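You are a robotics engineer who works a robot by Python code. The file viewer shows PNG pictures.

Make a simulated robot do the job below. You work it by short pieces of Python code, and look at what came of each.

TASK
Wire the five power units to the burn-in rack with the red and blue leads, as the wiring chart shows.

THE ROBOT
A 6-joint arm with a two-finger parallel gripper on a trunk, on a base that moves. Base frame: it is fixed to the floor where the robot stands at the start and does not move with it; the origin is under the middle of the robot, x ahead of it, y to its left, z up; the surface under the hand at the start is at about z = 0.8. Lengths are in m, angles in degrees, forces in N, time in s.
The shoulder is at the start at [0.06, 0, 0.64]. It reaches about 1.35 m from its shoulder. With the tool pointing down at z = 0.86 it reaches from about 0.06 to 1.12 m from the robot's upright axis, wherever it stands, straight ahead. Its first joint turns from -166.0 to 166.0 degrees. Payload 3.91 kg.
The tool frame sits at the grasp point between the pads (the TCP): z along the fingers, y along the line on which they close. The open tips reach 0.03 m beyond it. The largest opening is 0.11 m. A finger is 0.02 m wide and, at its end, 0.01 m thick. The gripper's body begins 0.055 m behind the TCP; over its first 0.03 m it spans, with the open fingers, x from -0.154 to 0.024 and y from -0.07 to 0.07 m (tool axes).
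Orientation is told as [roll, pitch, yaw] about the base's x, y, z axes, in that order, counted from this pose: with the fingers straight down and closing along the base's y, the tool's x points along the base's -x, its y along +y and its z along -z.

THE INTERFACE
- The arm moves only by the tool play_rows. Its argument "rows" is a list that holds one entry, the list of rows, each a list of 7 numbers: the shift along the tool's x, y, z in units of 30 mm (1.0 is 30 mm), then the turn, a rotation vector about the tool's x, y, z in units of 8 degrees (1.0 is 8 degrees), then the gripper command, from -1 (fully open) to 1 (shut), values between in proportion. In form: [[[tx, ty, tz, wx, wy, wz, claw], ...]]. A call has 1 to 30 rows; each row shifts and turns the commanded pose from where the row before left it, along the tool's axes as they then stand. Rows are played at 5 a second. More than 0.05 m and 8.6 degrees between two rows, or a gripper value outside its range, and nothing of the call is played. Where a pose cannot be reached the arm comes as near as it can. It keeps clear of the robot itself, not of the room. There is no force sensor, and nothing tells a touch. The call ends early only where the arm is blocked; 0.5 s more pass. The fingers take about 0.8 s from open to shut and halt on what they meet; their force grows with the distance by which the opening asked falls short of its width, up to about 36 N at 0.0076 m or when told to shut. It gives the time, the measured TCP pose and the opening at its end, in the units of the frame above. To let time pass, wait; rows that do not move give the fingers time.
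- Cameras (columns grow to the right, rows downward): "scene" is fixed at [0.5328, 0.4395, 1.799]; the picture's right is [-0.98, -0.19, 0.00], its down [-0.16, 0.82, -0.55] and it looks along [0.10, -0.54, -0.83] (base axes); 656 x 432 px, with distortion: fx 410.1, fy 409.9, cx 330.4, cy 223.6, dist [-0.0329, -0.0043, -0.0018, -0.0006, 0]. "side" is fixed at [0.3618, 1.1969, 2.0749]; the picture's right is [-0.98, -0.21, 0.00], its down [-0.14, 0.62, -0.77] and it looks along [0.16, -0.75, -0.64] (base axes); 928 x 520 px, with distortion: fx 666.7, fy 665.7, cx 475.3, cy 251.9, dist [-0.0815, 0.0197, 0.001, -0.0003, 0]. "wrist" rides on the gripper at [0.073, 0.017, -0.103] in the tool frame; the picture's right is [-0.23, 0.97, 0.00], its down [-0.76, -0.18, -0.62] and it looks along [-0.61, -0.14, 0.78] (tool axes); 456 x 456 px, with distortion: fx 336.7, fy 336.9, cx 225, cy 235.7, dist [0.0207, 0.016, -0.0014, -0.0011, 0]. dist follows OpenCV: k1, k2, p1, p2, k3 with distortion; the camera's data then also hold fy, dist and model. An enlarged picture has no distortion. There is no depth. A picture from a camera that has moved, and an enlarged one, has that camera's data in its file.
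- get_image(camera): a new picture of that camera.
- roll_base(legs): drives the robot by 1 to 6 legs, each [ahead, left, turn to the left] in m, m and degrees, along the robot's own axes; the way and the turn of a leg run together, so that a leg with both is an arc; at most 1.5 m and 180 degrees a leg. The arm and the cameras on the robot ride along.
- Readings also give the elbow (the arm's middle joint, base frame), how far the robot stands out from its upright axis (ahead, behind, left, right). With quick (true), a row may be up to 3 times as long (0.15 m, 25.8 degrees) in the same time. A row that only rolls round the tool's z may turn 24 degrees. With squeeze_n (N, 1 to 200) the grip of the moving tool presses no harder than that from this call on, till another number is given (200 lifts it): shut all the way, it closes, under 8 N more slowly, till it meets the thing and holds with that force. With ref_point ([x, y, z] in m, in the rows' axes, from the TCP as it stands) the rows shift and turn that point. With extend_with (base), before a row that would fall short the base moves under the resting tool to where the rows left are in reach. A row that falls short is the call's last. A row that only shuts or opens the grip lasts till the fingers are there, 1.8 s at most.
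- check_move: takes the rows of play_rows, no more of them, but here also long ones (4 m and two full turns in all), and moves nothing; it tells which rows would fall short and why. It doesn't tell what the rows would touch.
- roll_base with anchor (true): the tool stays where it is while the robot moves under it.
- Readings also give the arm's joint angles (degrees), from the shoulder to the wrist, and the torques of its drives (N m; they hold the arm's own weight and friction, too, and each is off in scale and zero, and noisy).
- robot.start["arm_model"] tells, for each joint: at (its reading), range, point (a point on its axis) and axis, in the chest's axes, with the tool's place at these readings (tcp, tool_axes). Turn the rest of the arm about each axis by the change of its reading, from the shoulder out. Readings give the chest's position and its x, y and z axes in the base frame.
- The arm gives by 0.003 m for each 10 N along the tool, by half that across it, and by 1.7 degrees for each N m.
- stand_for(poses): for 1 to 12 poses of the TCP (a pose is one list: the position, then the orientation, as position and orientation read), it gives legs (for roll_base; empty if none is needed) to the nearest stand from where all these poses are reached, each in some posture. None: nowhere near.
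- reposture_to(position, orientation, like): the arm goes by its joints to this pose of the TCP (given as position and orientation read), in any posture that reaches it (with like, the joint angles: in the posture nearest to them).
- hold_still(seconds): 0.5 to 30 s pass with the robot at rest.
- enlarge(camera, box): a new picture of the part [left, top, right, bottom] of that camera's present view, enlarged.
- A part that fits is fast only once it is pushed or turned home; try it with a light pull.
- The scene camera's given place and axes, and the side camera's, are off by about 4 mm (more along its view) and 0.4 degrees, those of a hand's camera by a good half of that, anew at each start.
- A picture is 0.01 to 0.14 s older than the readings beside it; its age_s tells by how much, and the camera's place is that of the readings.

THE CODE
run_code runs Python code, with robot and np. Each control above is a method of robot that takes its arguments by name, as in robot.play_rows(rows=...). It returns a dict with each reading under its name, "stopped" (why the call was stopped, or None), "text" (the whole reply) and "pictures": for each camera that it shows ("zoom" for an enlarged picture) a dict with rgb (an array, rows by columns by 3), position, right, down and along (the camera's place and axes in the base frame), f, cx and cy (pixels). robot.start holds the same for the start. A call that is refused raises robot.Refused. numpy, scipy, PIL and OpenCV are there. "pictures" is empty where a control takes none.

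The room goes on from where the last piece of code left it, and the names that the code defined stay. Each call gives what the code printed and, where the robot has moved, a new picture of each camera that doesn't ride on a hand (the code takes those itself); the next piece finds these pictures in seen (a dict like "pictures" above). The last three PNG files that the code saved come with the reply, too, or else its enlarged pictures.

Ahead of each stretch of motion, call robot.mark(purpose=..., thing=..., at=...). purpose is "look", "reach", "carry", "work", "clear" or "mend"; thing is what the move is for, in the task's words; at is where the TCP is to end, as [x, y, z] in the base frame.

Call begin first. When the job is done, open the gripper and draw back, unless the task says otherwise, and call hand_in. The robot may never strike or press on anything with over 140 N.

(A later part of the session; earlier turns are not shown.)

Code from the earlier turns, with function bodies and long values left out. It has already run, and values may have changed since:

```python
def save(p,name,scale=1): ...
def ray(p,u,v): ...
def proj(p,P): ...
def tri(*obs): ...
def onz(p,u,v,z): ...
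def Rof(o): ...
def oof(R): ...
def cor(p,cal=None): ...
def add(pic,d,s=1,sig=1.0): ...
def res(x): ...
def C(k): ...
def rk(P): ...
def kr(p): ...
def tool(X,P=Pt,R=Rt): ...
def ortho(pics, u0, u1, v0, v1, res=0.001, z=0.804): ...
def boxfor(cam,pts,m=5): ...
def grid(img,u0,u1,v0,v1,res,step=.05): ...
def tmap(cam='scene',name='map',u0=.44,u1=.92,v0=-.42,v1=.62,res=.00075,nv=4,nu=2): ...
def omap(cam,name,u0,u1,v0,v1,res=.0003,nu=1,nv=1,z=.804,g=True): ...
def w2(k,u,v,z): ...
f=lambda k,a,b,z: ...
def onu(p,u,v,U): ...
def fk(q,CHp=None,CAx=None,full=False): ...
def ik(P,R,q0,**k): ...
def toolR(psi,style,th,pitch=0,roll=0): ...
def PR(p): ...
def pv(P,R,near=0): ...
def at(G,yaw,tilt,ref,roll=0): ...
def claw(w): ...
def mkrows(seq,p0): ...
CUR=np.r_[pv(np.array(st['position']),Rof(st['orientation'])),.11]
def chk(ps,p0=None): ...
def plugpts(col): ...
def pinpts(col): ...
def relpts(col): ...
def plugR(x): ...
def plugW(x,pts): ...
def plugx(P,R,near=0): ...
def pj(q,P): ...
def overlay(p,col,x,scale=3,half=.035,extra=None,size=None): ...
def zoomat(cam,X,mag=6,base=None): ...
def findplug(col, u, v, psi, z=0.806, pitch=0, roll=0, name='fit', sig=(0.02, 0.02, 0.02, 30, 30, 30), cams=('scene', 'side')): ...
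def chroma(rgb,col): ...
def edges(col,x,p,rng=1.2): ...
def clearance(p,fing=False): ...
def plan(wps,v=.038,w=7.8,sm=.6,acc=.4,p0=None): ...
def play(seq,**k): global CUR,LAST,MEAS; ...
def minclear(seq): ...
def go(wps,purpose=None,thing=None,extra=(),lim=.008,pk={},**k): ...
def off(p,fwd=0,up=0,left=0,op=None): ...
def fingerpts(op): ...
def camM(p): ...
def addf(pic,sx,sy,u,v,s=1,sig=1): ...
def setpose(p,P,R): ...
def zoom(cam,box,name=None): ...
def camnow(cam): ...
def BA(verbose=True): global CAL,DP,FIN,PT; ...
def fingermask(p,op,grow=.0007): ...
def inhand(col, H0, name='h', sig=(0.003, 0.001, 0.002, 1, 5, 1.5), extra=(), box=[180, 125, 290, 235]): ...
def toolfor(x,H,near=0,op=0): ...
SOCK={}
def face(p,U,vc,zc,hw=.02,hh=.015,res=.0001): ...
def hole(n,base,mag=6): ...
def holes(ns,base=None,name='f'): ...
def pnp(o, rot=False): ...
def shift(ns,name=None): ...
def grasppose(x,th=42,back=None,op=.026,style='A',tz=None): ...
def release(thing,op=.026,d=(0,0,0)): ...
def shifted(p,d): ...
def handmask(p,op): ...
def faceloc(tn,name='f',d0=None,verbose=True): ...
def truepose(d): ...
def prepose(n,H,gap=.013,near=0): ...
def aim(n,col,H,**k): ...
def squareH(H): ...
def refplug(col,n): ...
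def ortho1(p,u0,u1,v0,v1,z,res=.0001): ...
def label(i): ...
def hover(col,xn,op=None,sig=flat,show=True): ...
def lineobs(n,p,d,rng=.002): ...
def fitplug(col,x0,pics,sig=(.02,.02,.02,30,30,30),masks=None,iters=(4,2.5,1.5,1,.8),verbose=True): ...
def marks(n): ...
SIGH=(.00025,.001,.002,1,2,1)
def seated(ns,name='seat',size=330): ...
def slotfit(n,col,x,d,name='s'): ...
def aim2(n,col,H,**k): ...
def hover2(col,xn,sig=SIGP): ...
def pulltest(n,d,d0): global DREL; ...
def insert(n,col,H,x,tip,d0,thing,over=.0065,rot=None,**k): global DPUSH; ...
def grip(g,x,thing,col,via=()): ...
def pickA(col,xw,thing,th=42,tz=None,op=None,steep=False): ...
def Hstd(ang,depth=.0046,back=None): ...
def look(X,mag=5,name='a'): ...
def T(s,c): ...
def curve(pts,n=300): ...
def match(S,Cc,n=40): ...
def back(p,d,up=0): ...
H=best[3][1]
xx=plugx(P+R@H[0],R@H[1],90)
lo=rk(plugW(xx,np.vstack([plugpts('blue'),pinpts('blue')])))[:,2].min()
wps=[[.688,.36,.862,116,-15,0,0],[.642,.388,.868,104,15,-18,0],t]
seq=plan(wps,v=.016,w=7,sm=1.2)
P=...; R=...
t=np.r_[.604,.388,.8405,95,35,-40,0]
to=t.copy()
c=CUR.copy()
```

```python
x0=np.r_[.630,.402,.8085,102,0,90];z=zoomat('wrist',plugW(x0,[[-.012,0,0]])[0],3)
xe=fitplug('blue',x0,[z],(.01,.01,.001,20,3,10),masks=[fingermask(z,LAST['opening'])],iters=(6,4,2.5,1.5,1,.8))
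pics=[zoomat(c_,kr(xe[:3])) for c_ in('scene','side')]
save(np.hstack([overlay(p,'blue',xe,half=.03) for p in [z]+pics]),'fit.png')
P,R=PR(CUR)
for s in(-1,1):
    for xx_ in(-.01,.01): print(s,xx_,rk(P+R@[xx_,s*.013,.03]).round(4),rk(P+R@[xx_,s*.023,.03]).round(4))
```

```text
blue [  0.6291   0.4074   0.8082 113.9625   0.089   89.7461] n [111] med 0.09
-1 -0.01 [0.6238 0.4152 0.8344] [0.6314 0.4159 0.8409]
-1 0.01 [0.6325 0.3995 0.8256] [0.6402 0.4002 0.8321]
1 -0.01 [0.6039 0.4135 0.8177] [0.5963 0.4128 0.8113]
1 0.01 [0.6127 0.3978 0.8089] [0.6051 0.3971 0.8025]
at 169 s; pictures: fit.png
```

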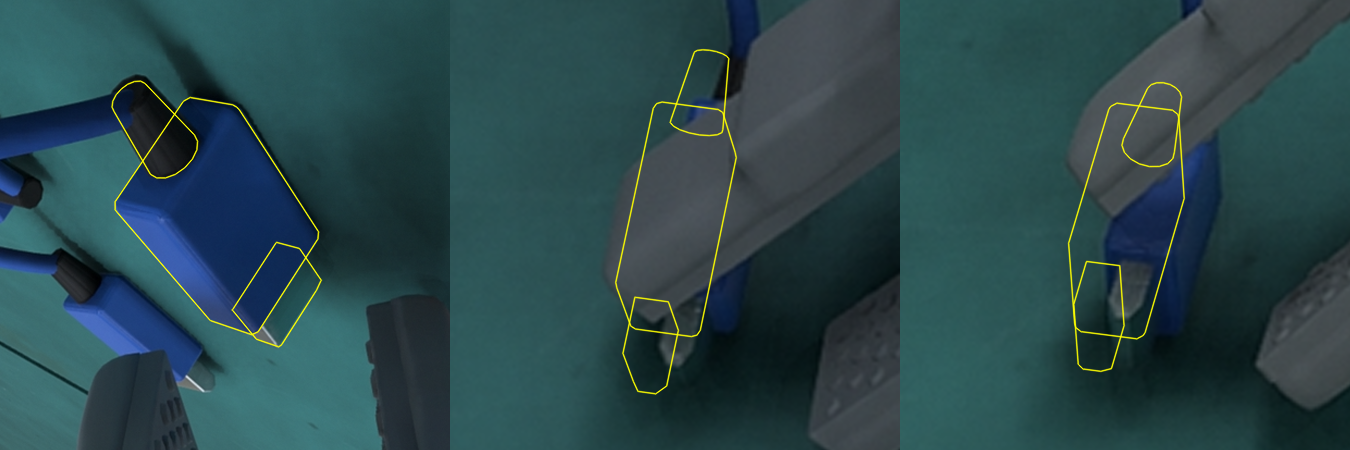

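```python
f_=np.array([np.cos(np.radians(114)),np.sin(np.radians(114))]);r_=np.array([f_[1],-f_[0]]);m=xe[:2]-f_*.019
def bycorner(cr,z,yaw,tilt,roll,op):
    p=np.r_[0.,0,0,yaw,tilt,roll,op];P,R=PR(p);p[:3]=np.r_[cr,z]-rk(R@[.01,-op/2,.03]);return p
w1=bycorner(m+r_*.011,.826,100,36,-20,.034)
w2=bycorner(m+r_*.011,.8135,104,37,-4,.034)
w3=bycorner(m+r_*.002,.8138,103,38,0,.03)
w4=bycorner(m-r_*.005,.8165,102,38,0,.028)
seq=np.vstack([plan([w1,w2],v=.012,w=8.3,sm=.6),plan([w3,w4],v=.006,p0=w2)]);print(len(seq),minclear(seq),chk(seq))
for s in seq:
    P,R=PR(s);o_=[]
    for sg in(-1,1):
        c_=rk(P+R@[.01,sg*s[6]/2,.03]);o_+=[(c_[:2]-m)@r_*1e3,(c_[2]-.7995)*1e3]
    print(s[3:].round(3),np.round(o_,1))
robot.mark(purpose='mend',thing='blue plug: tip it flat',at=[float(q) for q in kr(w4[:3])]);play(seq)
look([.64,.39,.81],mag=6,name='k')
save(robot.get_image(camera='wrist')['pictures']['wrist'],'w.png',2)
```

```text
11 ({'table': 0.029, 'wall': 0.568, 'units': 0.117, 'rack': 0.182, 'chart': 0.18}, {'table': 0.0032, 'units': 0.1504, 'rack': 0.2254}) every row is in reach
[ 95.667  35.133 -37.333   0.027] [  1.5  26.2 -18.9   9.8]
[ 97.001  35.4   -31.998   0.029] [  4.6  26.3 -19.   10.8]
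[ 98.668  35.738 -25.329   0.032] [  8.1  26.1 -19.5  12.5]
[100.334  36.1   -18.662   0.033] [ 10.5  24.2 -20.3  13.5]
[102.001  36.501 -11.997   0.034] [ 11.2  19.9 -21.3  12.9]
[103.334  36.833  -6.666   0.034] [ 11.1  15.9 -22.   12. ]
[104.     37.     -4.      0.034] [ 11.   14.  -22.4  11.6]
[103.633  37.354  -2.584   0.033] [  7.7  14.1 -24.3  12.6]
[102.931  37.873  -0.509   0.03 ] [  1.8  14.8 -27.8  14.5]
[102.303  37.995  -0.019   0.029] [ -2.9  16.2 -30.9  16.2]
[102.     38.      0.      0.028] [ -5.   17.  -32.4  17. ]
t 172.3 meas [  0.6184   0.3738   0.8463 102.2823  38.2      0.0786] err mm [-2.4 -1.   0. ] deg [0.28 0.2  0.08] open 0.0287 q [-0.6, 7.2, 0.0, 110.3, 43.2, 63.2, -101.6]
at 172 s; pictures: scene, side, k1.png, k2.png, w.png
```

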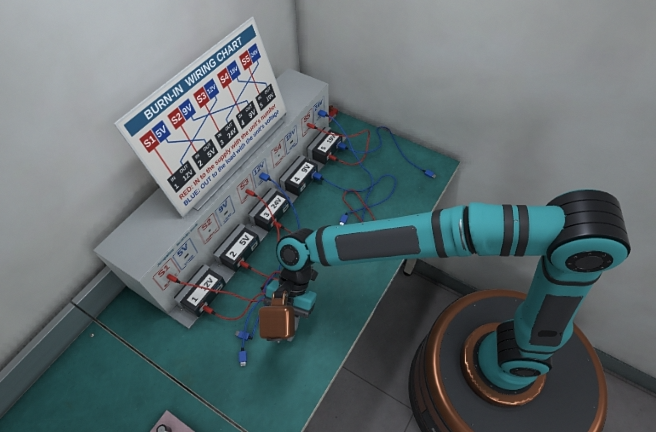

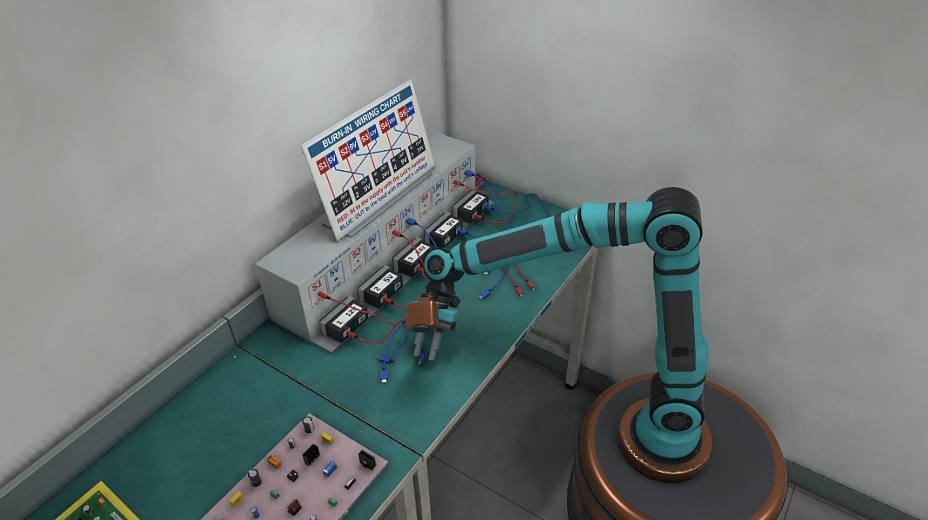

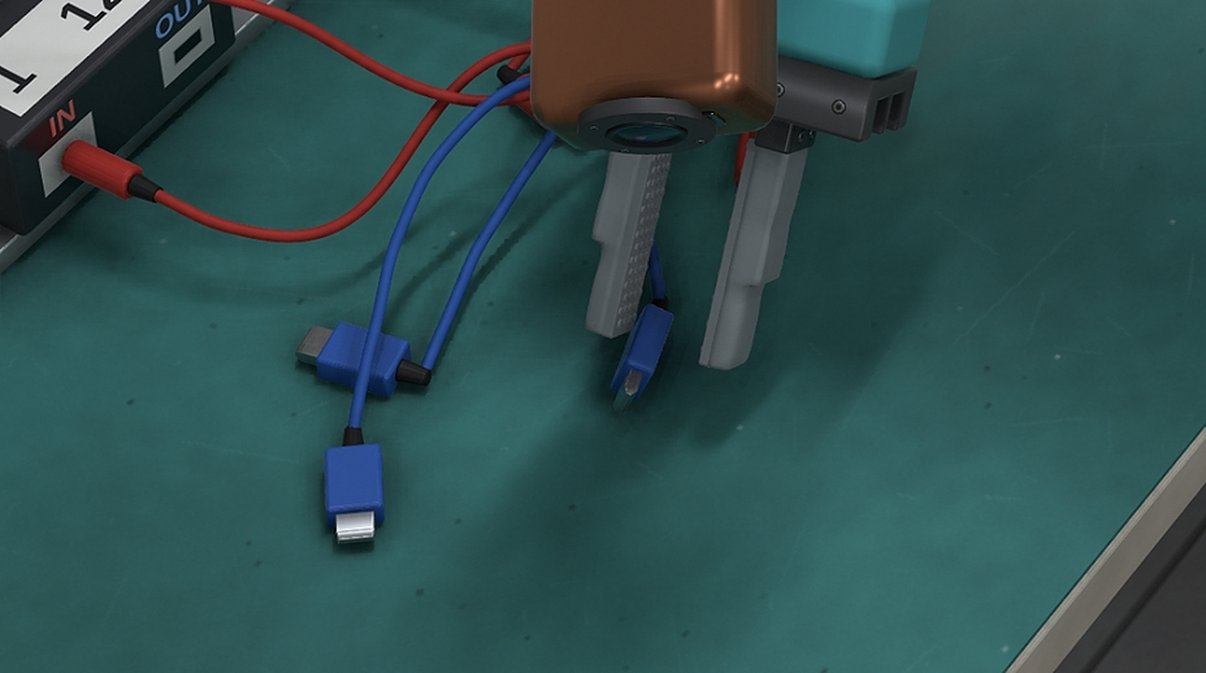

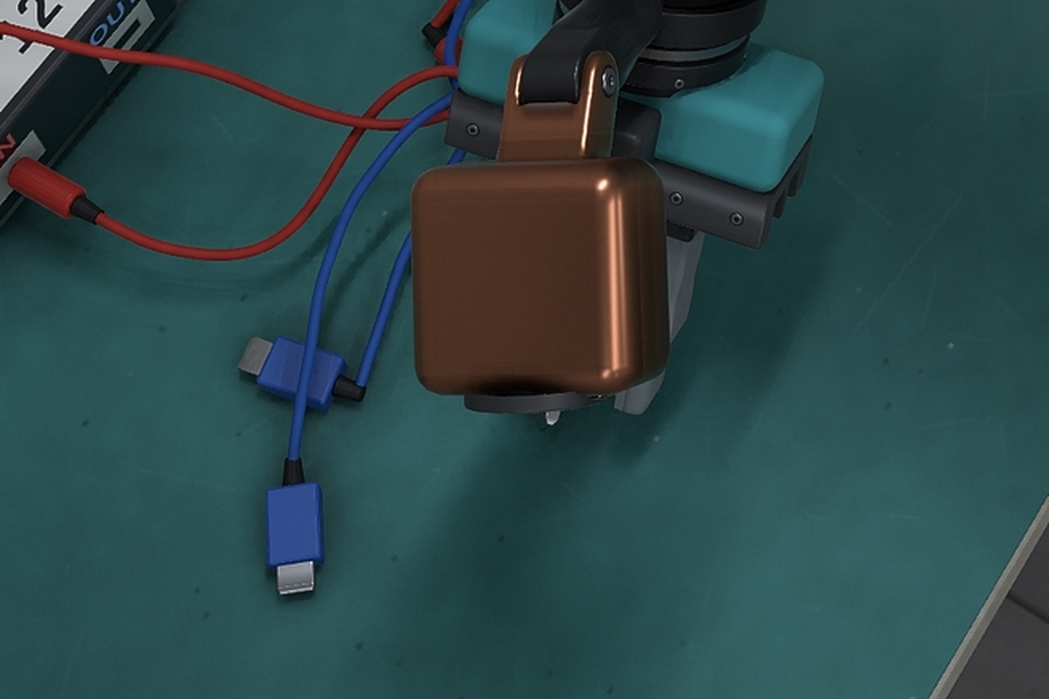

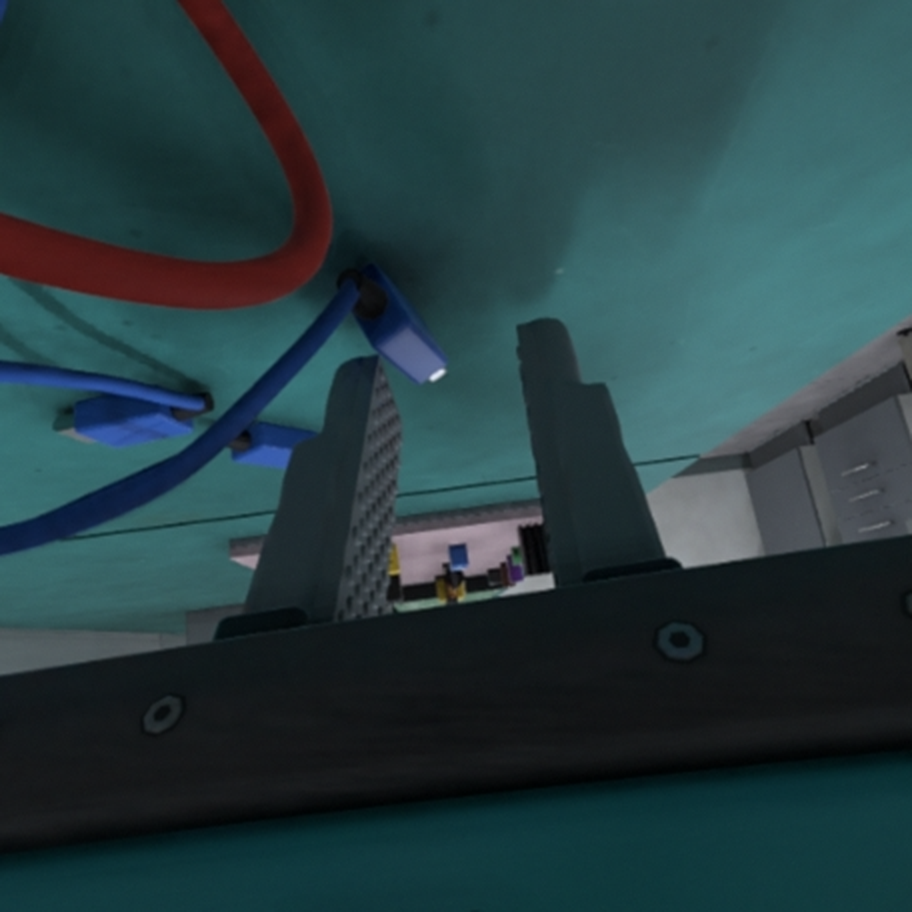

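```python
x0=np.r_[.624,.404,.8092,112,0,65];z=zoomat('wrist',plugW(x0,[[-.012,0,0]])[0],3)
res_=[]
for r0 in (50,70,110):
    x0[5]=r0
    xe=fitplug('blue',x0,[z],(.01,.01,.001,20,3,20),masks=[fingermask(z,LAST['opening'])],iters=(6,4,2.5,1.5,1,.8));res_.append(xe)
save(np.hstack([overlay(z,'blue',xe,half=.03) for xe in res_]),'fit.png')
P,R=PR(CUR)
for s in(-1,1):
    for xx_ in(-.01,.01): print(s,xx_,rk(P+R@[xx_,s*.0143,.03]).round(4))
save(zoom('wrist',[140,110,280,250]),'z.png',2)
```

```text
blue [  0.626    0.4059   0.8098 105.3076   6.1739  52.9786] n [87] med 0.64
blue [  0.6242   0.4028   0.8095 110.2157  -0.814   68.7619] n [91] med 0.16
blue [  0.6242   0.4028   0.8095 110.2336  -0.7911  68.7817] n [91] med 0.17
-1 -0.01 [0.6293 0.4035 0.8288]
-1 0.01 [0.6326 0.3881 0.8165]
1 -0.01 [0.6013 0.3976 0.8288]
1 0.01 [0.6046 0.3822 0.8165]
at 172 s; pictures: fit.png, z.png
```

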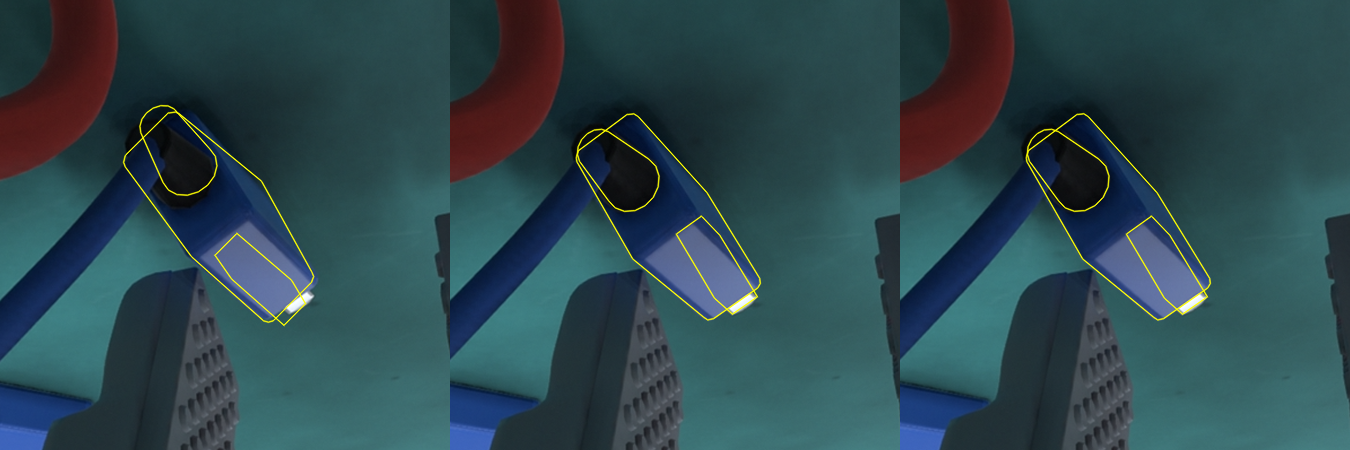

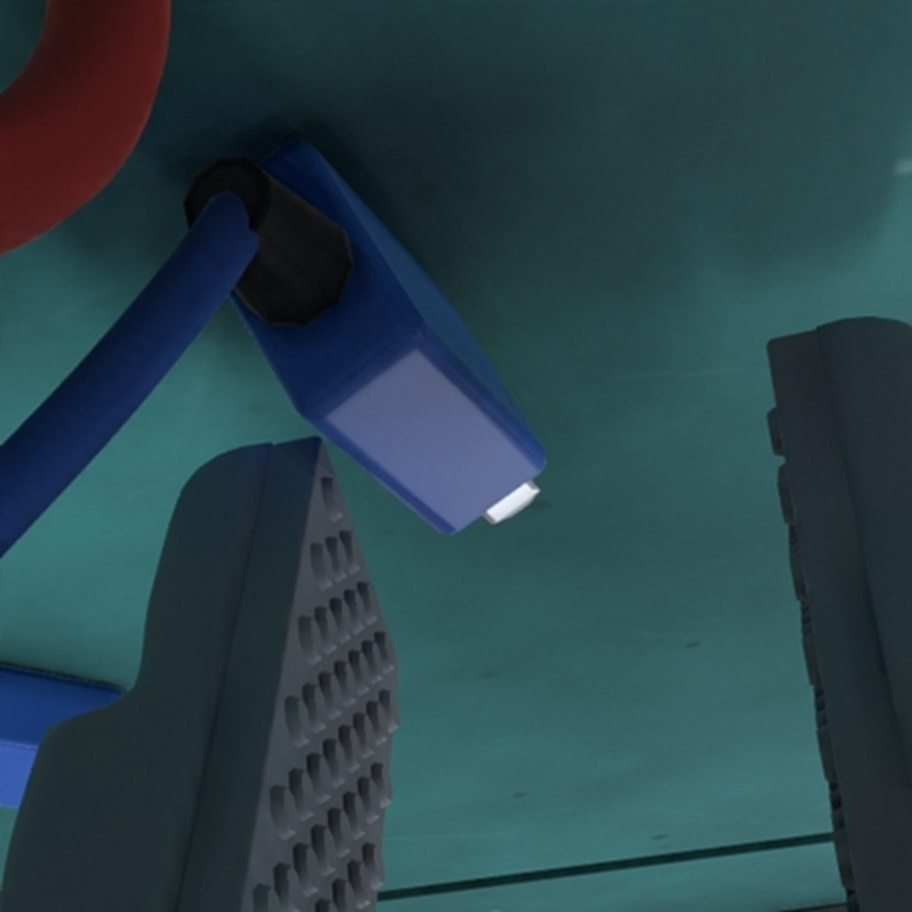

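```python
w5=off(CUR,0,-.0008,.007);play(plan([w5],v=.005))
x0=np.r_[.615,.40,.8045,110,0,0];z=zoomat('wrist',plugW(x0,[[-.012,0,0]])[0],3)
xe=fitplug('blue',x0,[z],(.01,.01,.0005,20,3,10),masks=[fingermask(z,LAST['opening'])],iters=(6,4,2.5,1.5,1,.8))
save(overlay(z,'blue',xe,half=.03),'fit.png')
save(robot.get_image(camera='wrist')['pictures']['wrist'],'w.png',2)
```

```text
t 173.3 meas [  0.6098   0.3727   0.8448 102.2823  38.2      0.0786] err mm [-4.1 -0.6 -0.7] deg [0.28 0.2  0.08] open 0.0287 q [-0.8, 6.7, 0.0, 111.1, 43.3, 62.9, -101.6]
blue [  0.618    0.3945   0.8039 129.2521   0.1961  -0.136 ] n [102] med 0.14
at 173 s; pictures: scene, side, fit.png, w.png
```

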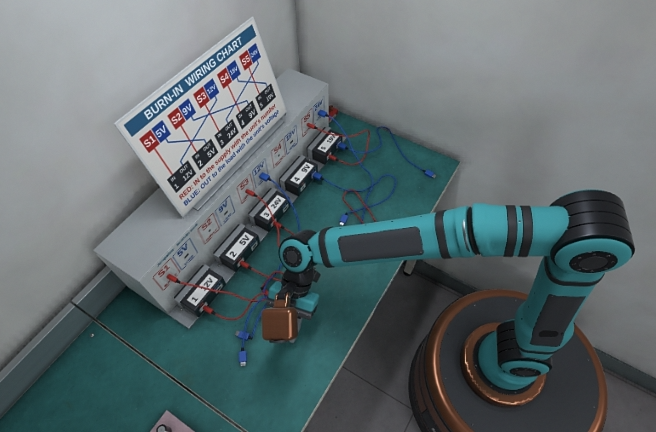

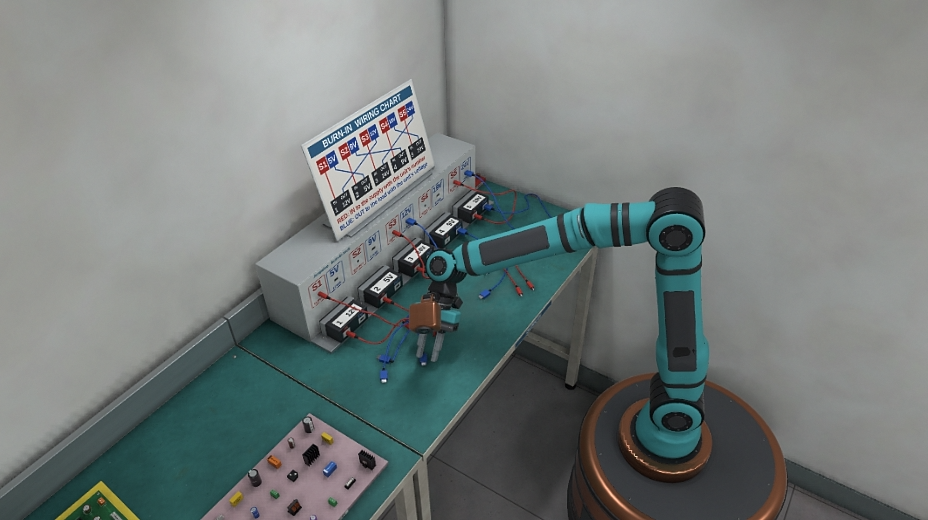

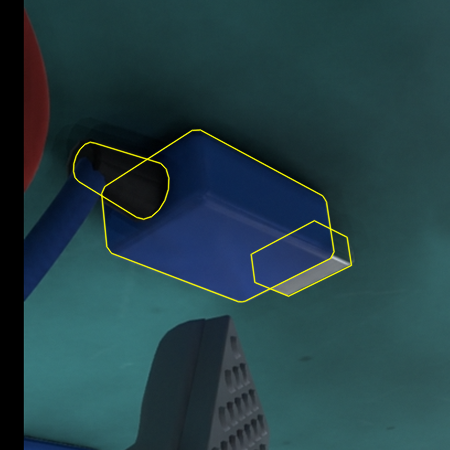

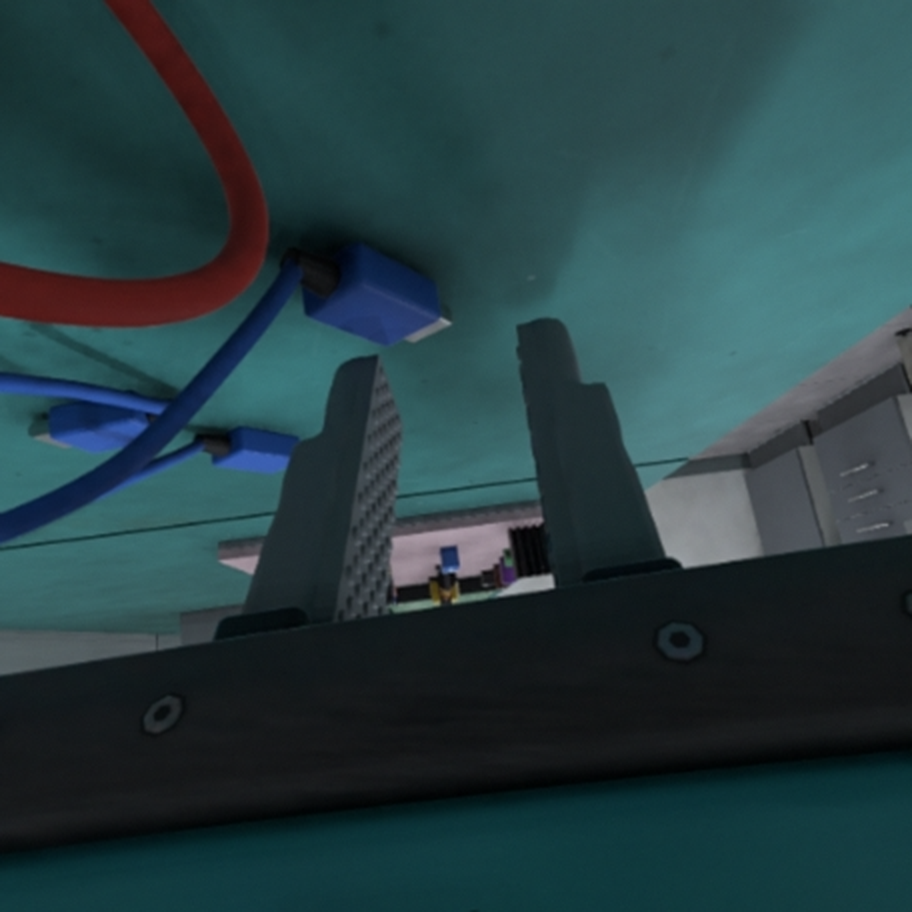

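```python
def strand(A,B,S,Cc,sa=1.3,sb=1.6,n=14):
    S=curve(S,n)/sa;Cc=curve(Cc,300)/sb;A,B=cor(A),cor(B);D=np.full((n,300),99.);X=np.zeros((n,300,3))
    for i,s in enumerate(S):
        for j,c in enumerate(Cc):
            if abs(j/299-i/(n-1))>.2: continue
            x_,e=tri((A,*s),(B,*c));X[i,j]=rk(x_);D[i,j]=e[0]
    F=D[0]+.05*np.arange(300);Bk=[];jj=np.arange(300)
    for i in range(1,n):
        M=F[None,:]+.004*(jj[:,None]-jj[None,:]-300/(n-1))**2+1e3*(jj[:,None]<jj[None,:]);Bk.append(M.argmin(1));F=M.min(1)+D[i]
    j=(F+.05*jj[::-1]).argmin();js=[j]
    for k in Bk[::-1]: j=k[j];js.append(j)
    return np.array([X[i,j] for i,j in enumerate(js[::-1])])
A=zoomat('side',kr([.70,.34,.82]),5);B=zoomat('scene',kr([.70,.34,.82]),3.75)
print(strand(A,B,[(100,125),(200,165),(300,203),(400,235),(480,282),(545,302),(605,300)],[(10,230),(130,258),(220,280),(310,300),(400,338),(470,352),(525,345)]).round(3))
print(strand(A,B,[(280,377),(340,402),(410,406),(460,375),(495,325),(540,278),(590,262),(618,275)],[(220,418),(280,443),(350,440),(400,400),(435,355),(480,320),(515,312),(535,325)]).round(3))
x=np.r_[xe[:4],0,0];g=grasppose(x,37,tz=x[2]-.0046+.0005,op=.03);print(g,clearance(g),clearance(g,True))
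go([[.622,.371,.853,115,37,0,.03],off(g,0,.014)],'reach','blue plug, now flat',v=.014,w=8.3,sm=.8)
xw=hover2('blue',x)
```

```text
[[0.864 0.436 0.927]
 [0.852 0.428 0.92 ]
 [0.839 0.422 0.912]
 [0.826 0.415 0.905]
 [0.813 0.409 0.899]
 [0.8   0.403 0.893]
 [0.786 0.396 0.889]
 [0.771 0.389 0.885]
 [0.758 0.384 0.879]
 [0.744 0.38  0.871]
 [0.73  0.376 0.863]
 [0.716 0.37  0.858]
 [0.702 0.361 0.856]
 [0.69  0.351 0.856]]
[[0.787 0.435 0.83 ]
 [0.775 0.434 0.829]
 [0.762 0.431 0.827]
 [0.751 0.426 0.825]
 [0.742 0.418 0.824]
 [0.734 0.41  0.826]
 [0.728 0.4   0.831]
 [0.723 0.392 0.84 ]
 [0.718 0.386 0.853]
 [0.715 0.378 0.861]
 [0.712 0.367 0.866]
 [0.707 0.356 0.868]
 [0.701 0.345 0.865]
 [0.69  0.341 0.86 ]]
[  0.6364   0.372    0.8298 129.2521  37.       0.       0.03  ] {'table': 0.05387767799523435, 'wall': 0.5924183281219804, 'units': 0.08299404405520017, 'rack': 0.11309245467009887, 'chart': 0.13628308748242668} {'table': -0.00021835915233381353, 'wall': 0.7103764537214194, 'units': 0.1363867960499876, 'rack': 0.21138679604998767, 'chart': 0.1901520218425149}
5 rows {'table': 0.068, 'wall': 0.569, 'units': 0.086, 'rack': 0.113, 'chart': 0.14} {'table': 0.0138, 'units': 0.1364, 'rack': 0.2114}
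t 174.7 meas [  0.6331   0.3707   0.8444 129.5205  37.1      0.    ] err mm [-3.3 -1.3  0.6] deg [0.27 0.1  0.  ] open 0.0297 q [-0.6, 13.6, 0.0, 102.0, 35.6, 79.7, -119.6]
blue [  0.6181   0.3945   0.8039 129.714    0.7898  -0.1508] n [89] med 0.16
at 175 s; pictures: scene, side, h.png
```

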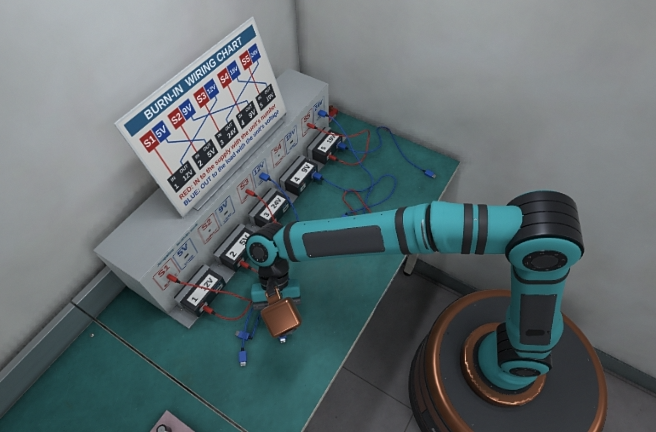

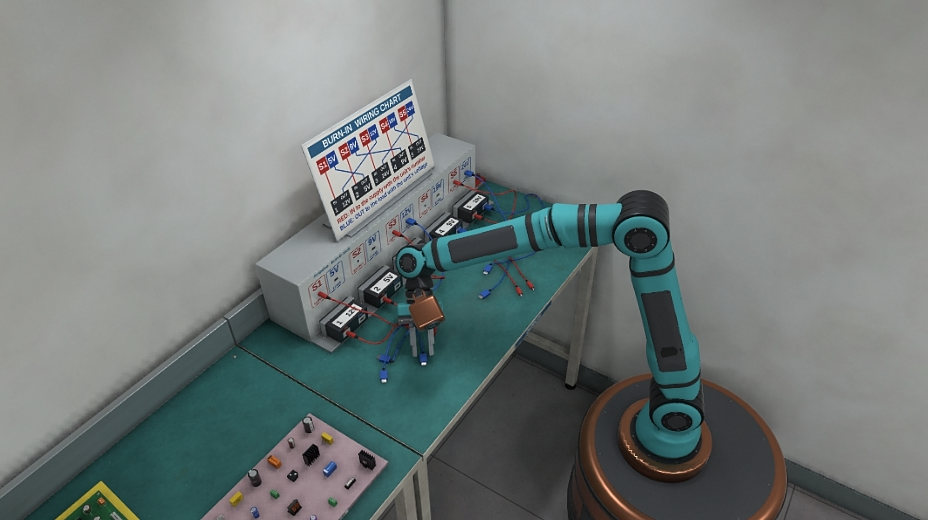

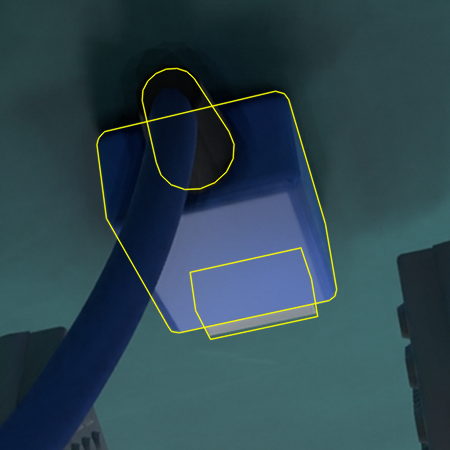

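```python
xw[4]=0
H=pickA('blue',xw,'blue plug for unit 1 OUT',th=37,tz=xw[2]-.0042,op=.028)
H2,x,_=inhand('blue',H,name='h0',sig=SIGH);H=squareH(H2)
pre=prepose('O1',H,gap=.0125);print(pre,clearance(pre),clearance(pre,True))
c=CUR.copy();T_=pre[4]
wps=[[c[0]+.002,c[1],.88,120,T_,0,0],[.665,.365,.925,62,T_,0,0],[.722,.345,.922,8,T_,0,0],[.763,.338,.885,0,T_,0,0],[.769,.358,.860,0,T_,0,0],pre]
go(wps,'carry','blue lead to unit 1 OUT',v=.02,w=8.3,sm=1.0)
save(robot.get_image(camera='wrist')['pictures']['wrist'],'w.png',2)
look([.76,.36,.84],mag=5,name='k')
```

```text
({'table': 0.054, 'wall': 0.593, 'units': 0.083, 'rack': 0.112, 'chart': 0.135}, {'table': -0.0003, 'units': 0.1365, 'rack': 0.2115})
t 176.1 meas [  0.6342   0.3718   0.8298 129.7809  37.2      0.0797] err mm [-2.5 -0.4  0.2] deg [0.07 0.2  0.08] open 0.0168 q [-0.6, 14.3, 0.0, 102.5, 35.7, 79.0, -120.7]
blue [  0.618    0.3945   0.804  129.6752  -0.1407  -0.1071] n [27] med 0.09
in tool [-0.0078  0.0001  0.0379] axis [-0.7972 -0.0007  0.6038] tilt 37.1
[ 0.7832  0.3766  0.8541  0.     37.1407  0.      0.    ] {'table': 0.07793053645110748, 'wall': 0.7046000000000001, 'units': 0.055454598919871256, 'rack': 0.031776319990345914, 'chart': 0.05959928677103951} {'table': 0.024168084128267542, 'wall': 0.7466000000000002, 'units': 0.014764545522879091, 'rack': 0.08976454552287916, 'chart': 0.13035632201348588}
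22 rows {'table': 0.062, 'wall': 0.56, 'units': 0.055, 'rack': 0.032, 'chart': 0.06} {'table': 0.0076, 'units': 0.0148, 'rack': 0.0898}
t 181.1 meas [ 0.7811  0.3763  0.8541  0.3409 37.0002  0.1597] err mm [-2.  -0.3 -0. ] deg [ 0.34 -0.14  0.16] open 0.0168 q [-9.9, 12.8, 0.0, 101.9, -30.8, 36.0, 50.7]
at 181 s; pictures: scene, side, w.png, k1.png, k2.png
```

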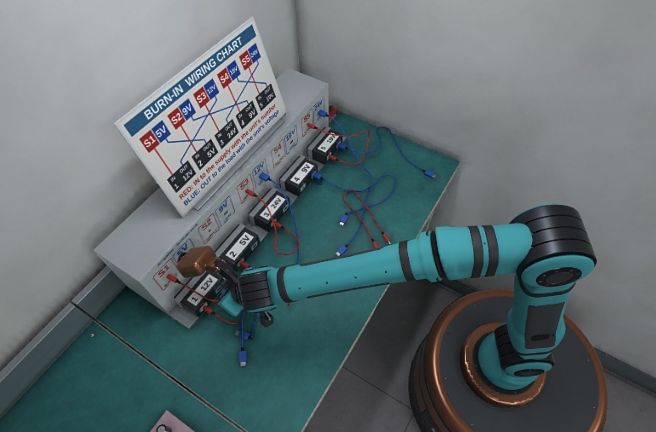

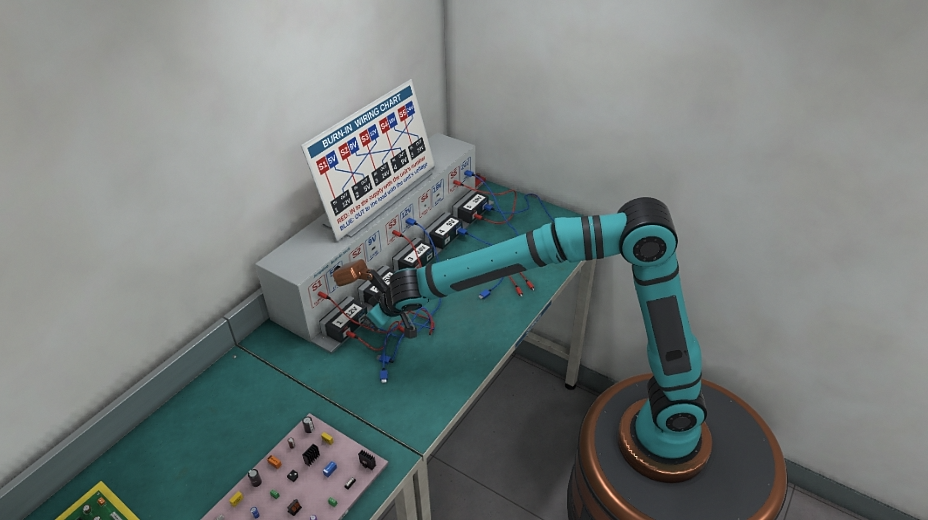

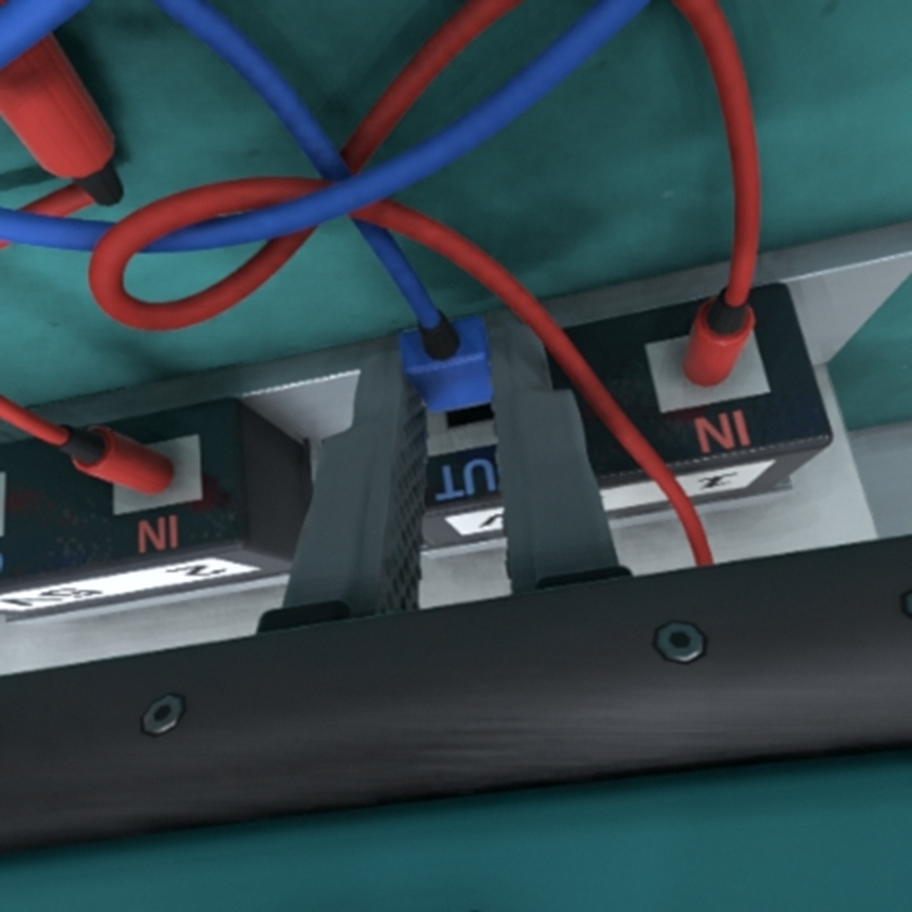

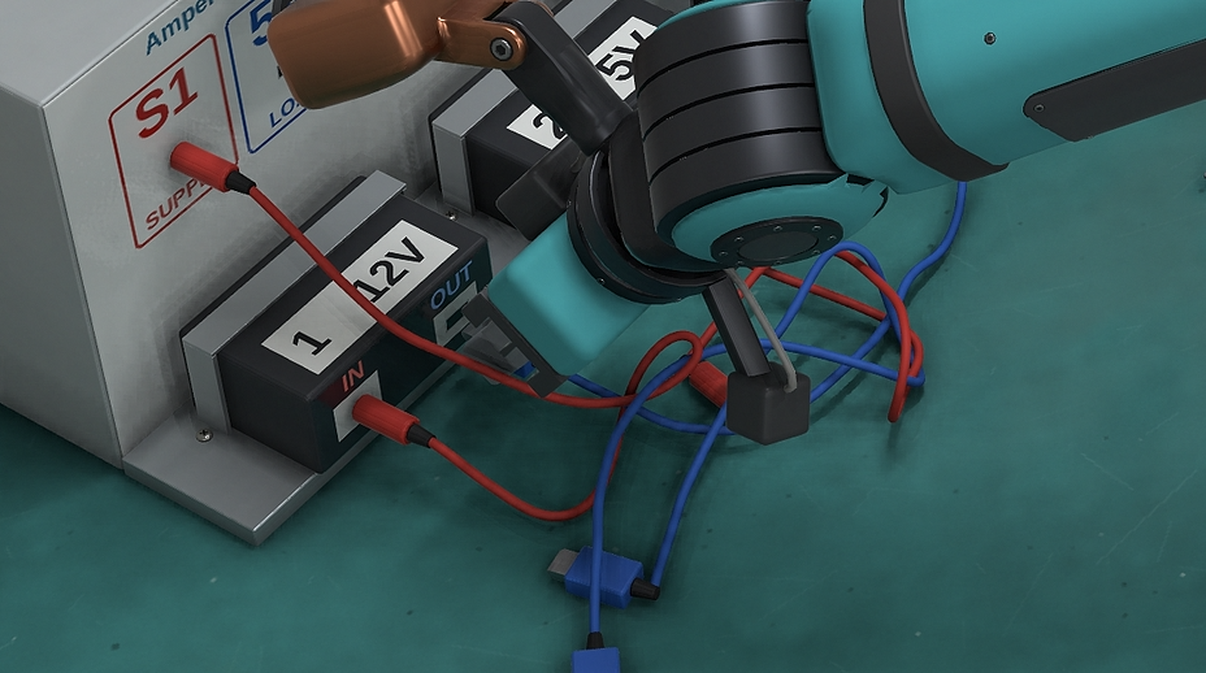

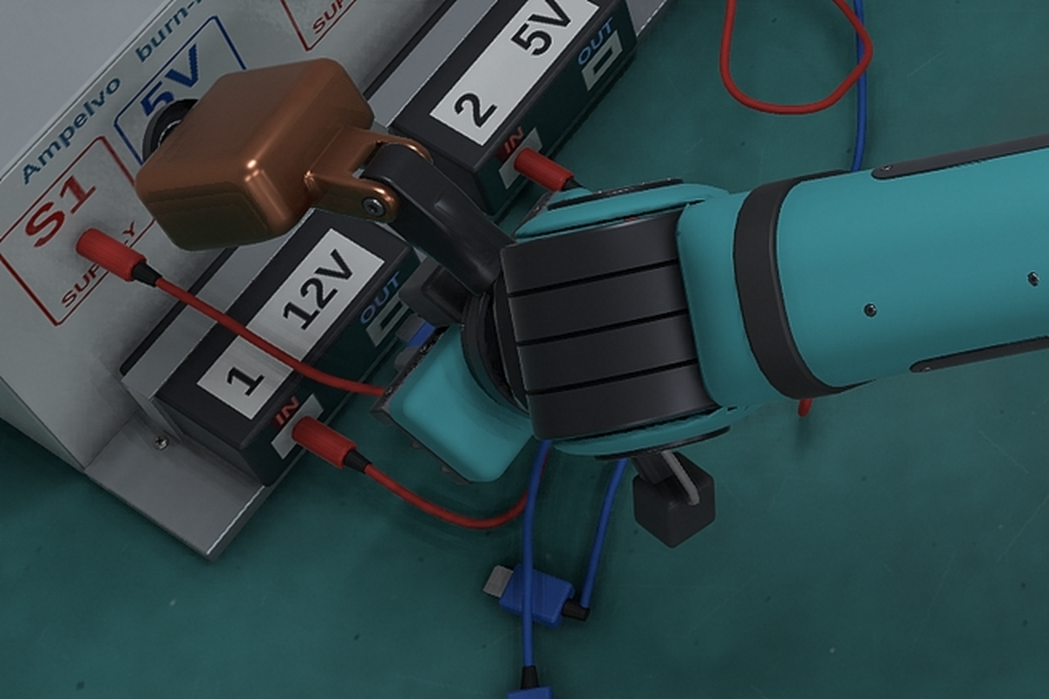

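```python
H,x,tip,d,o=aim2('O1','blue',H)
```

```text
hand shift mm [-3.25  0.27 -0.92] deg [0.11 0.12 0.37] {'I1': 40, 'O1': 7, 'I2': 36} med 0.08
blue [ 0.8123  0.3767  0.8286  0.5196  0.733  -0.2451] n [65] med 0.09
in tool [-0.0078  0.0001  0.038 ] axis [-0.8048  0.0091  0.5935] tilt 36.4
plug [ 0.8091  0.3772  0.8276  0.8924  0.6175 -0.1306] tip-socket mm [-6.73  0.71 -0.89]
socket off model mm [0.  0.1 0.1] score 1161
tip-hole [-6.73  0.61 -0.99]
at 181 s; pictures: f.png, h.png, s.png
```

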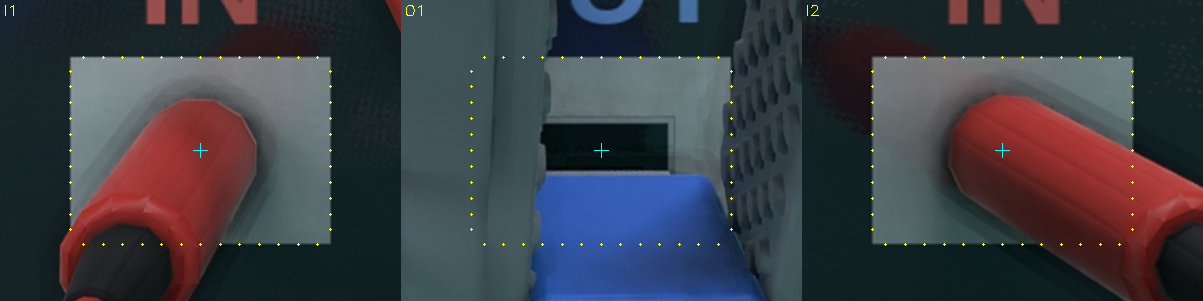

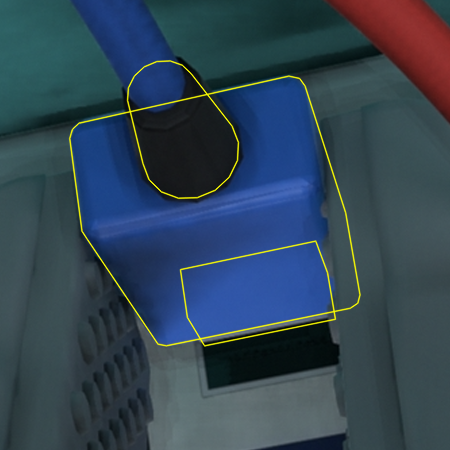

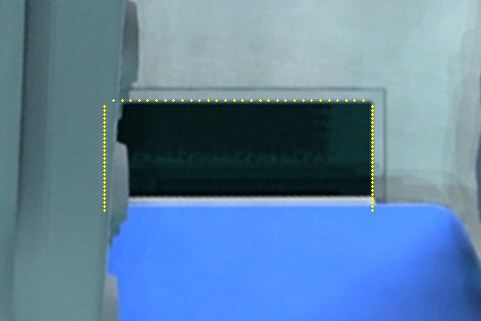

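```python
ok=insert('O1','blue',H,x,tip-o,d,'blue plug into unit 1 OUT');print(ok)
look([.70,.34,.82],mag=5,name='k')
```

```text
t 182.7 meas [ 0.7927  0.3752  0.8543  0.301  36.7002 -0.1604] err mm [-6.1 -0.8 -0.8] deg [ 0.3  -0.44 -0.16] open 0.0168 q [-9.4, 13.9, 0.0, 100.2, -30.0, 36.7, 49.4]
lag 2.9 torque -2.45 before -0.75
t 183.5 meas [ 0.797   0.3755  0.8553 -0.0571 36.3004 -0.2418] err mm [-8.4 -0.4  0.2] deg [-0.06 -0.84 -0.24] open 0.0168 q [-9.2, 14.3, 0.0, 99.6, -29.5, 37.0, 49.0]
torque -3.8
hand shift mm [10.08  4.69 -7.55] deg [-0.17  0.01  0.03] {'I1': 23, 'O1': 5, 'I2': 5} med 0.06
blue [ 0.8345  0.3762  0.8297  0.7682  1.2188 -0.4635] n [65] med 0.15
in tool [-0.0079  0.0002  0.0378] axis [-0.8097  0.0134  0.5866] tilt 35.9
plug [ 0.8446  0.3809  0.8221  0.8024  1.2015 -0.638 ] tip-socket mm [28.79  4.41 -6.27]
gap at push -19.8
t 184.4 meas [ 0.8     0.3764  0.8553 -0.186  35.502  -0.5699] err mm [-17.3  -1.8   3.5] deg [-0.19 -1.64 -0.57] open 0.0169 q [-9.0, 15.2, 0.0, 98.5, -28.2, 38.4, 47.6]
torque -8.74
hand shift mm [-6.81  1.24 -2.36] deg [-0.48  0.01  0.16] {'I1': 22, 'O1': 4, 'I2': 9} med 0.04
hand moved -5.0, held back by -3.6
False
at 184 s; pictures: scene, side, f.png, k1.png, k2.png
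```

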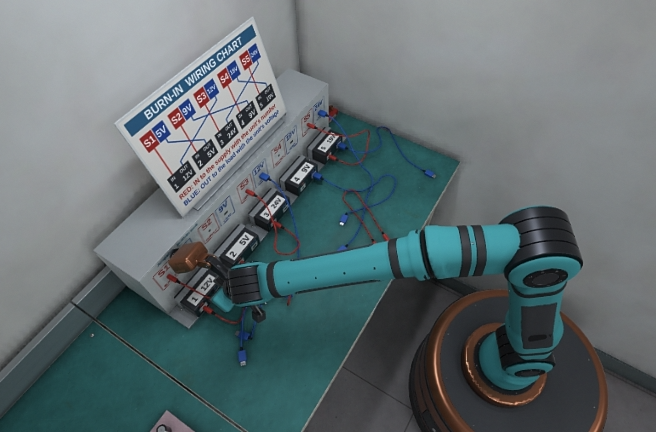

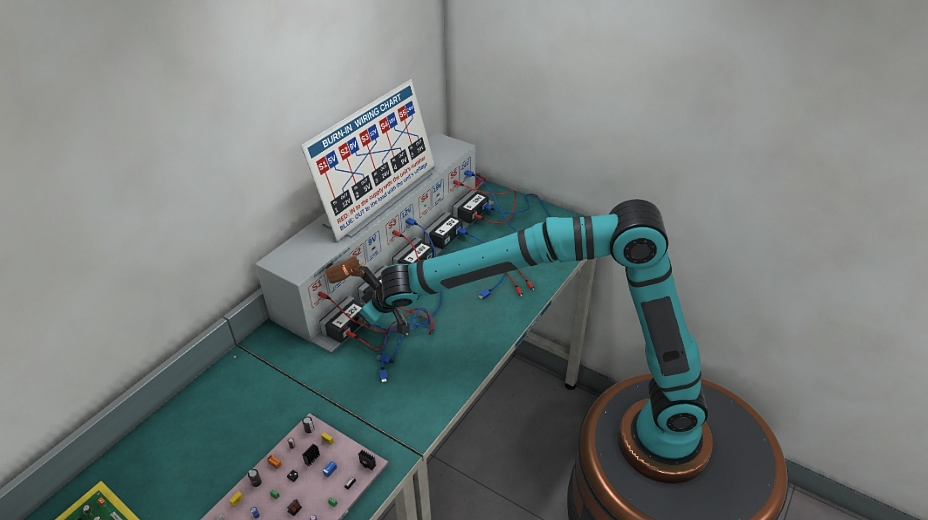

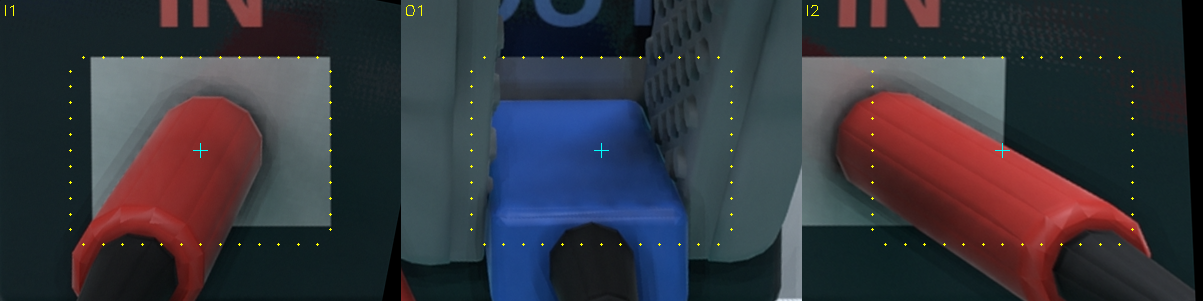

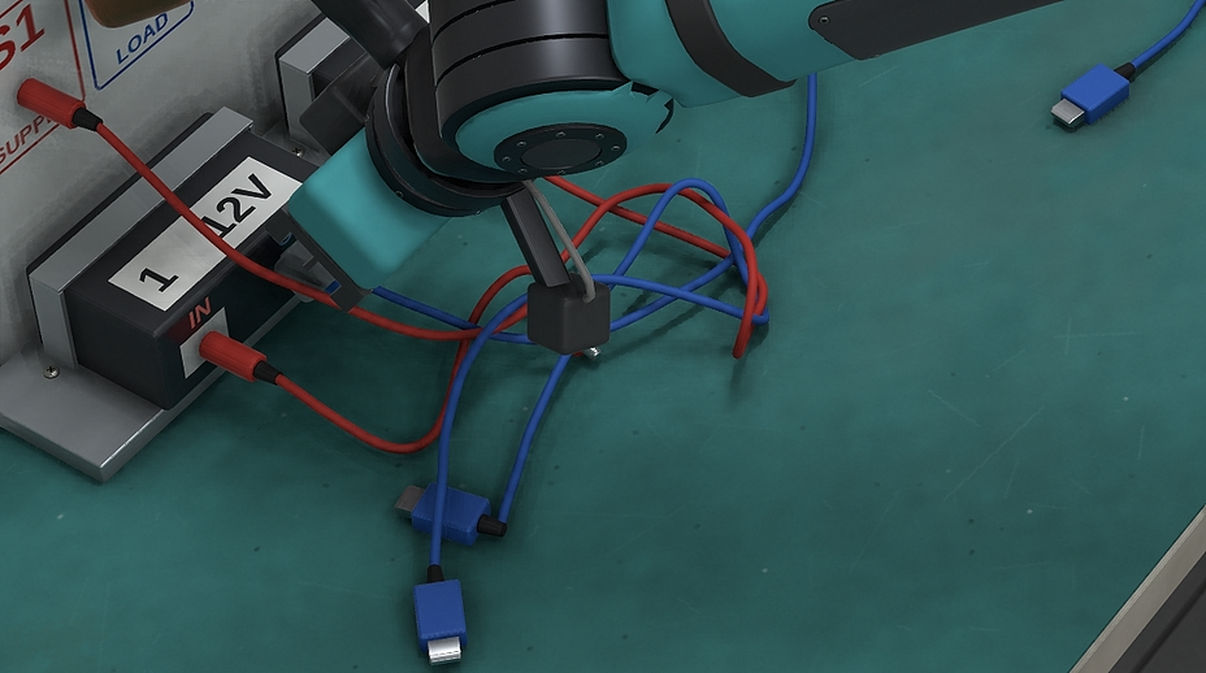

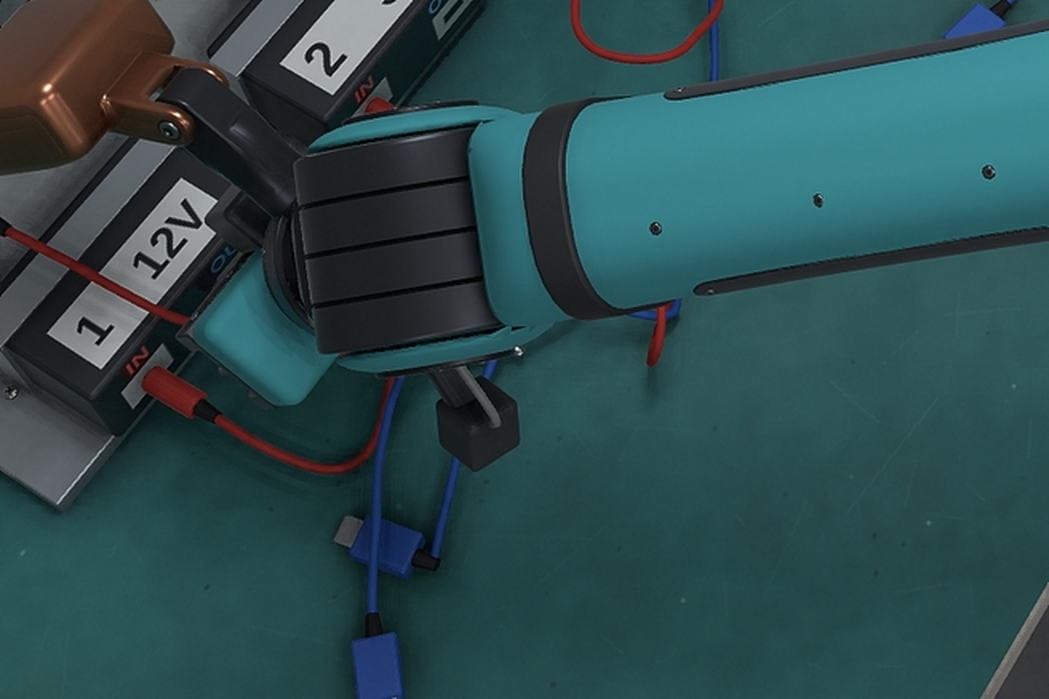

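```python
_faceloc=faceloc
def faceloc(tn,name='f',d0=None,verbose=True):
    if d0 is None:
        e=MEAS-CUR[:6];d0=np.r_[e[:3],0,0,0]
    d=_faceloc(tn,name,d0,verbose)
    assert np.abs(d[:3]-np.array(d0)[:3]).max()<.0045,'faceloc disagrees with the readings'
    return d
d0=d.copy()
d1=faceloc('O1');H2,x2,_=inhand('blue',H,name='h',sig=SIGH);P,R=truepose(d1);print(plugx(P+R@H2[0],R@H2[1]),SOCK['O1'],CUR)
```

```text
hand shift mm [-19.33  -1.16   2.61] deg [-0.56  1.73 -0.06] {'I1': 41, 'O1': 1, 'I2': 39} med 0.09
blue [ 0.8464  0.378   0.8263  0.7707  3.3183 -0.0248] n [68] med 0.11
in tool [-0.0078 -0.0002  0.0379] axis [-0.8307  0.0134  0.5566] tilt 33.8
[ 0.827   0.3768  0.828   0.7374  1.5778 -0.5658] [0.8248 0.3766 0.8286] [ 0.8173  0.3782  0.8518  0.     37.1407  0.      0.    ]
at 184 s; pictures: f.png, h.png
```

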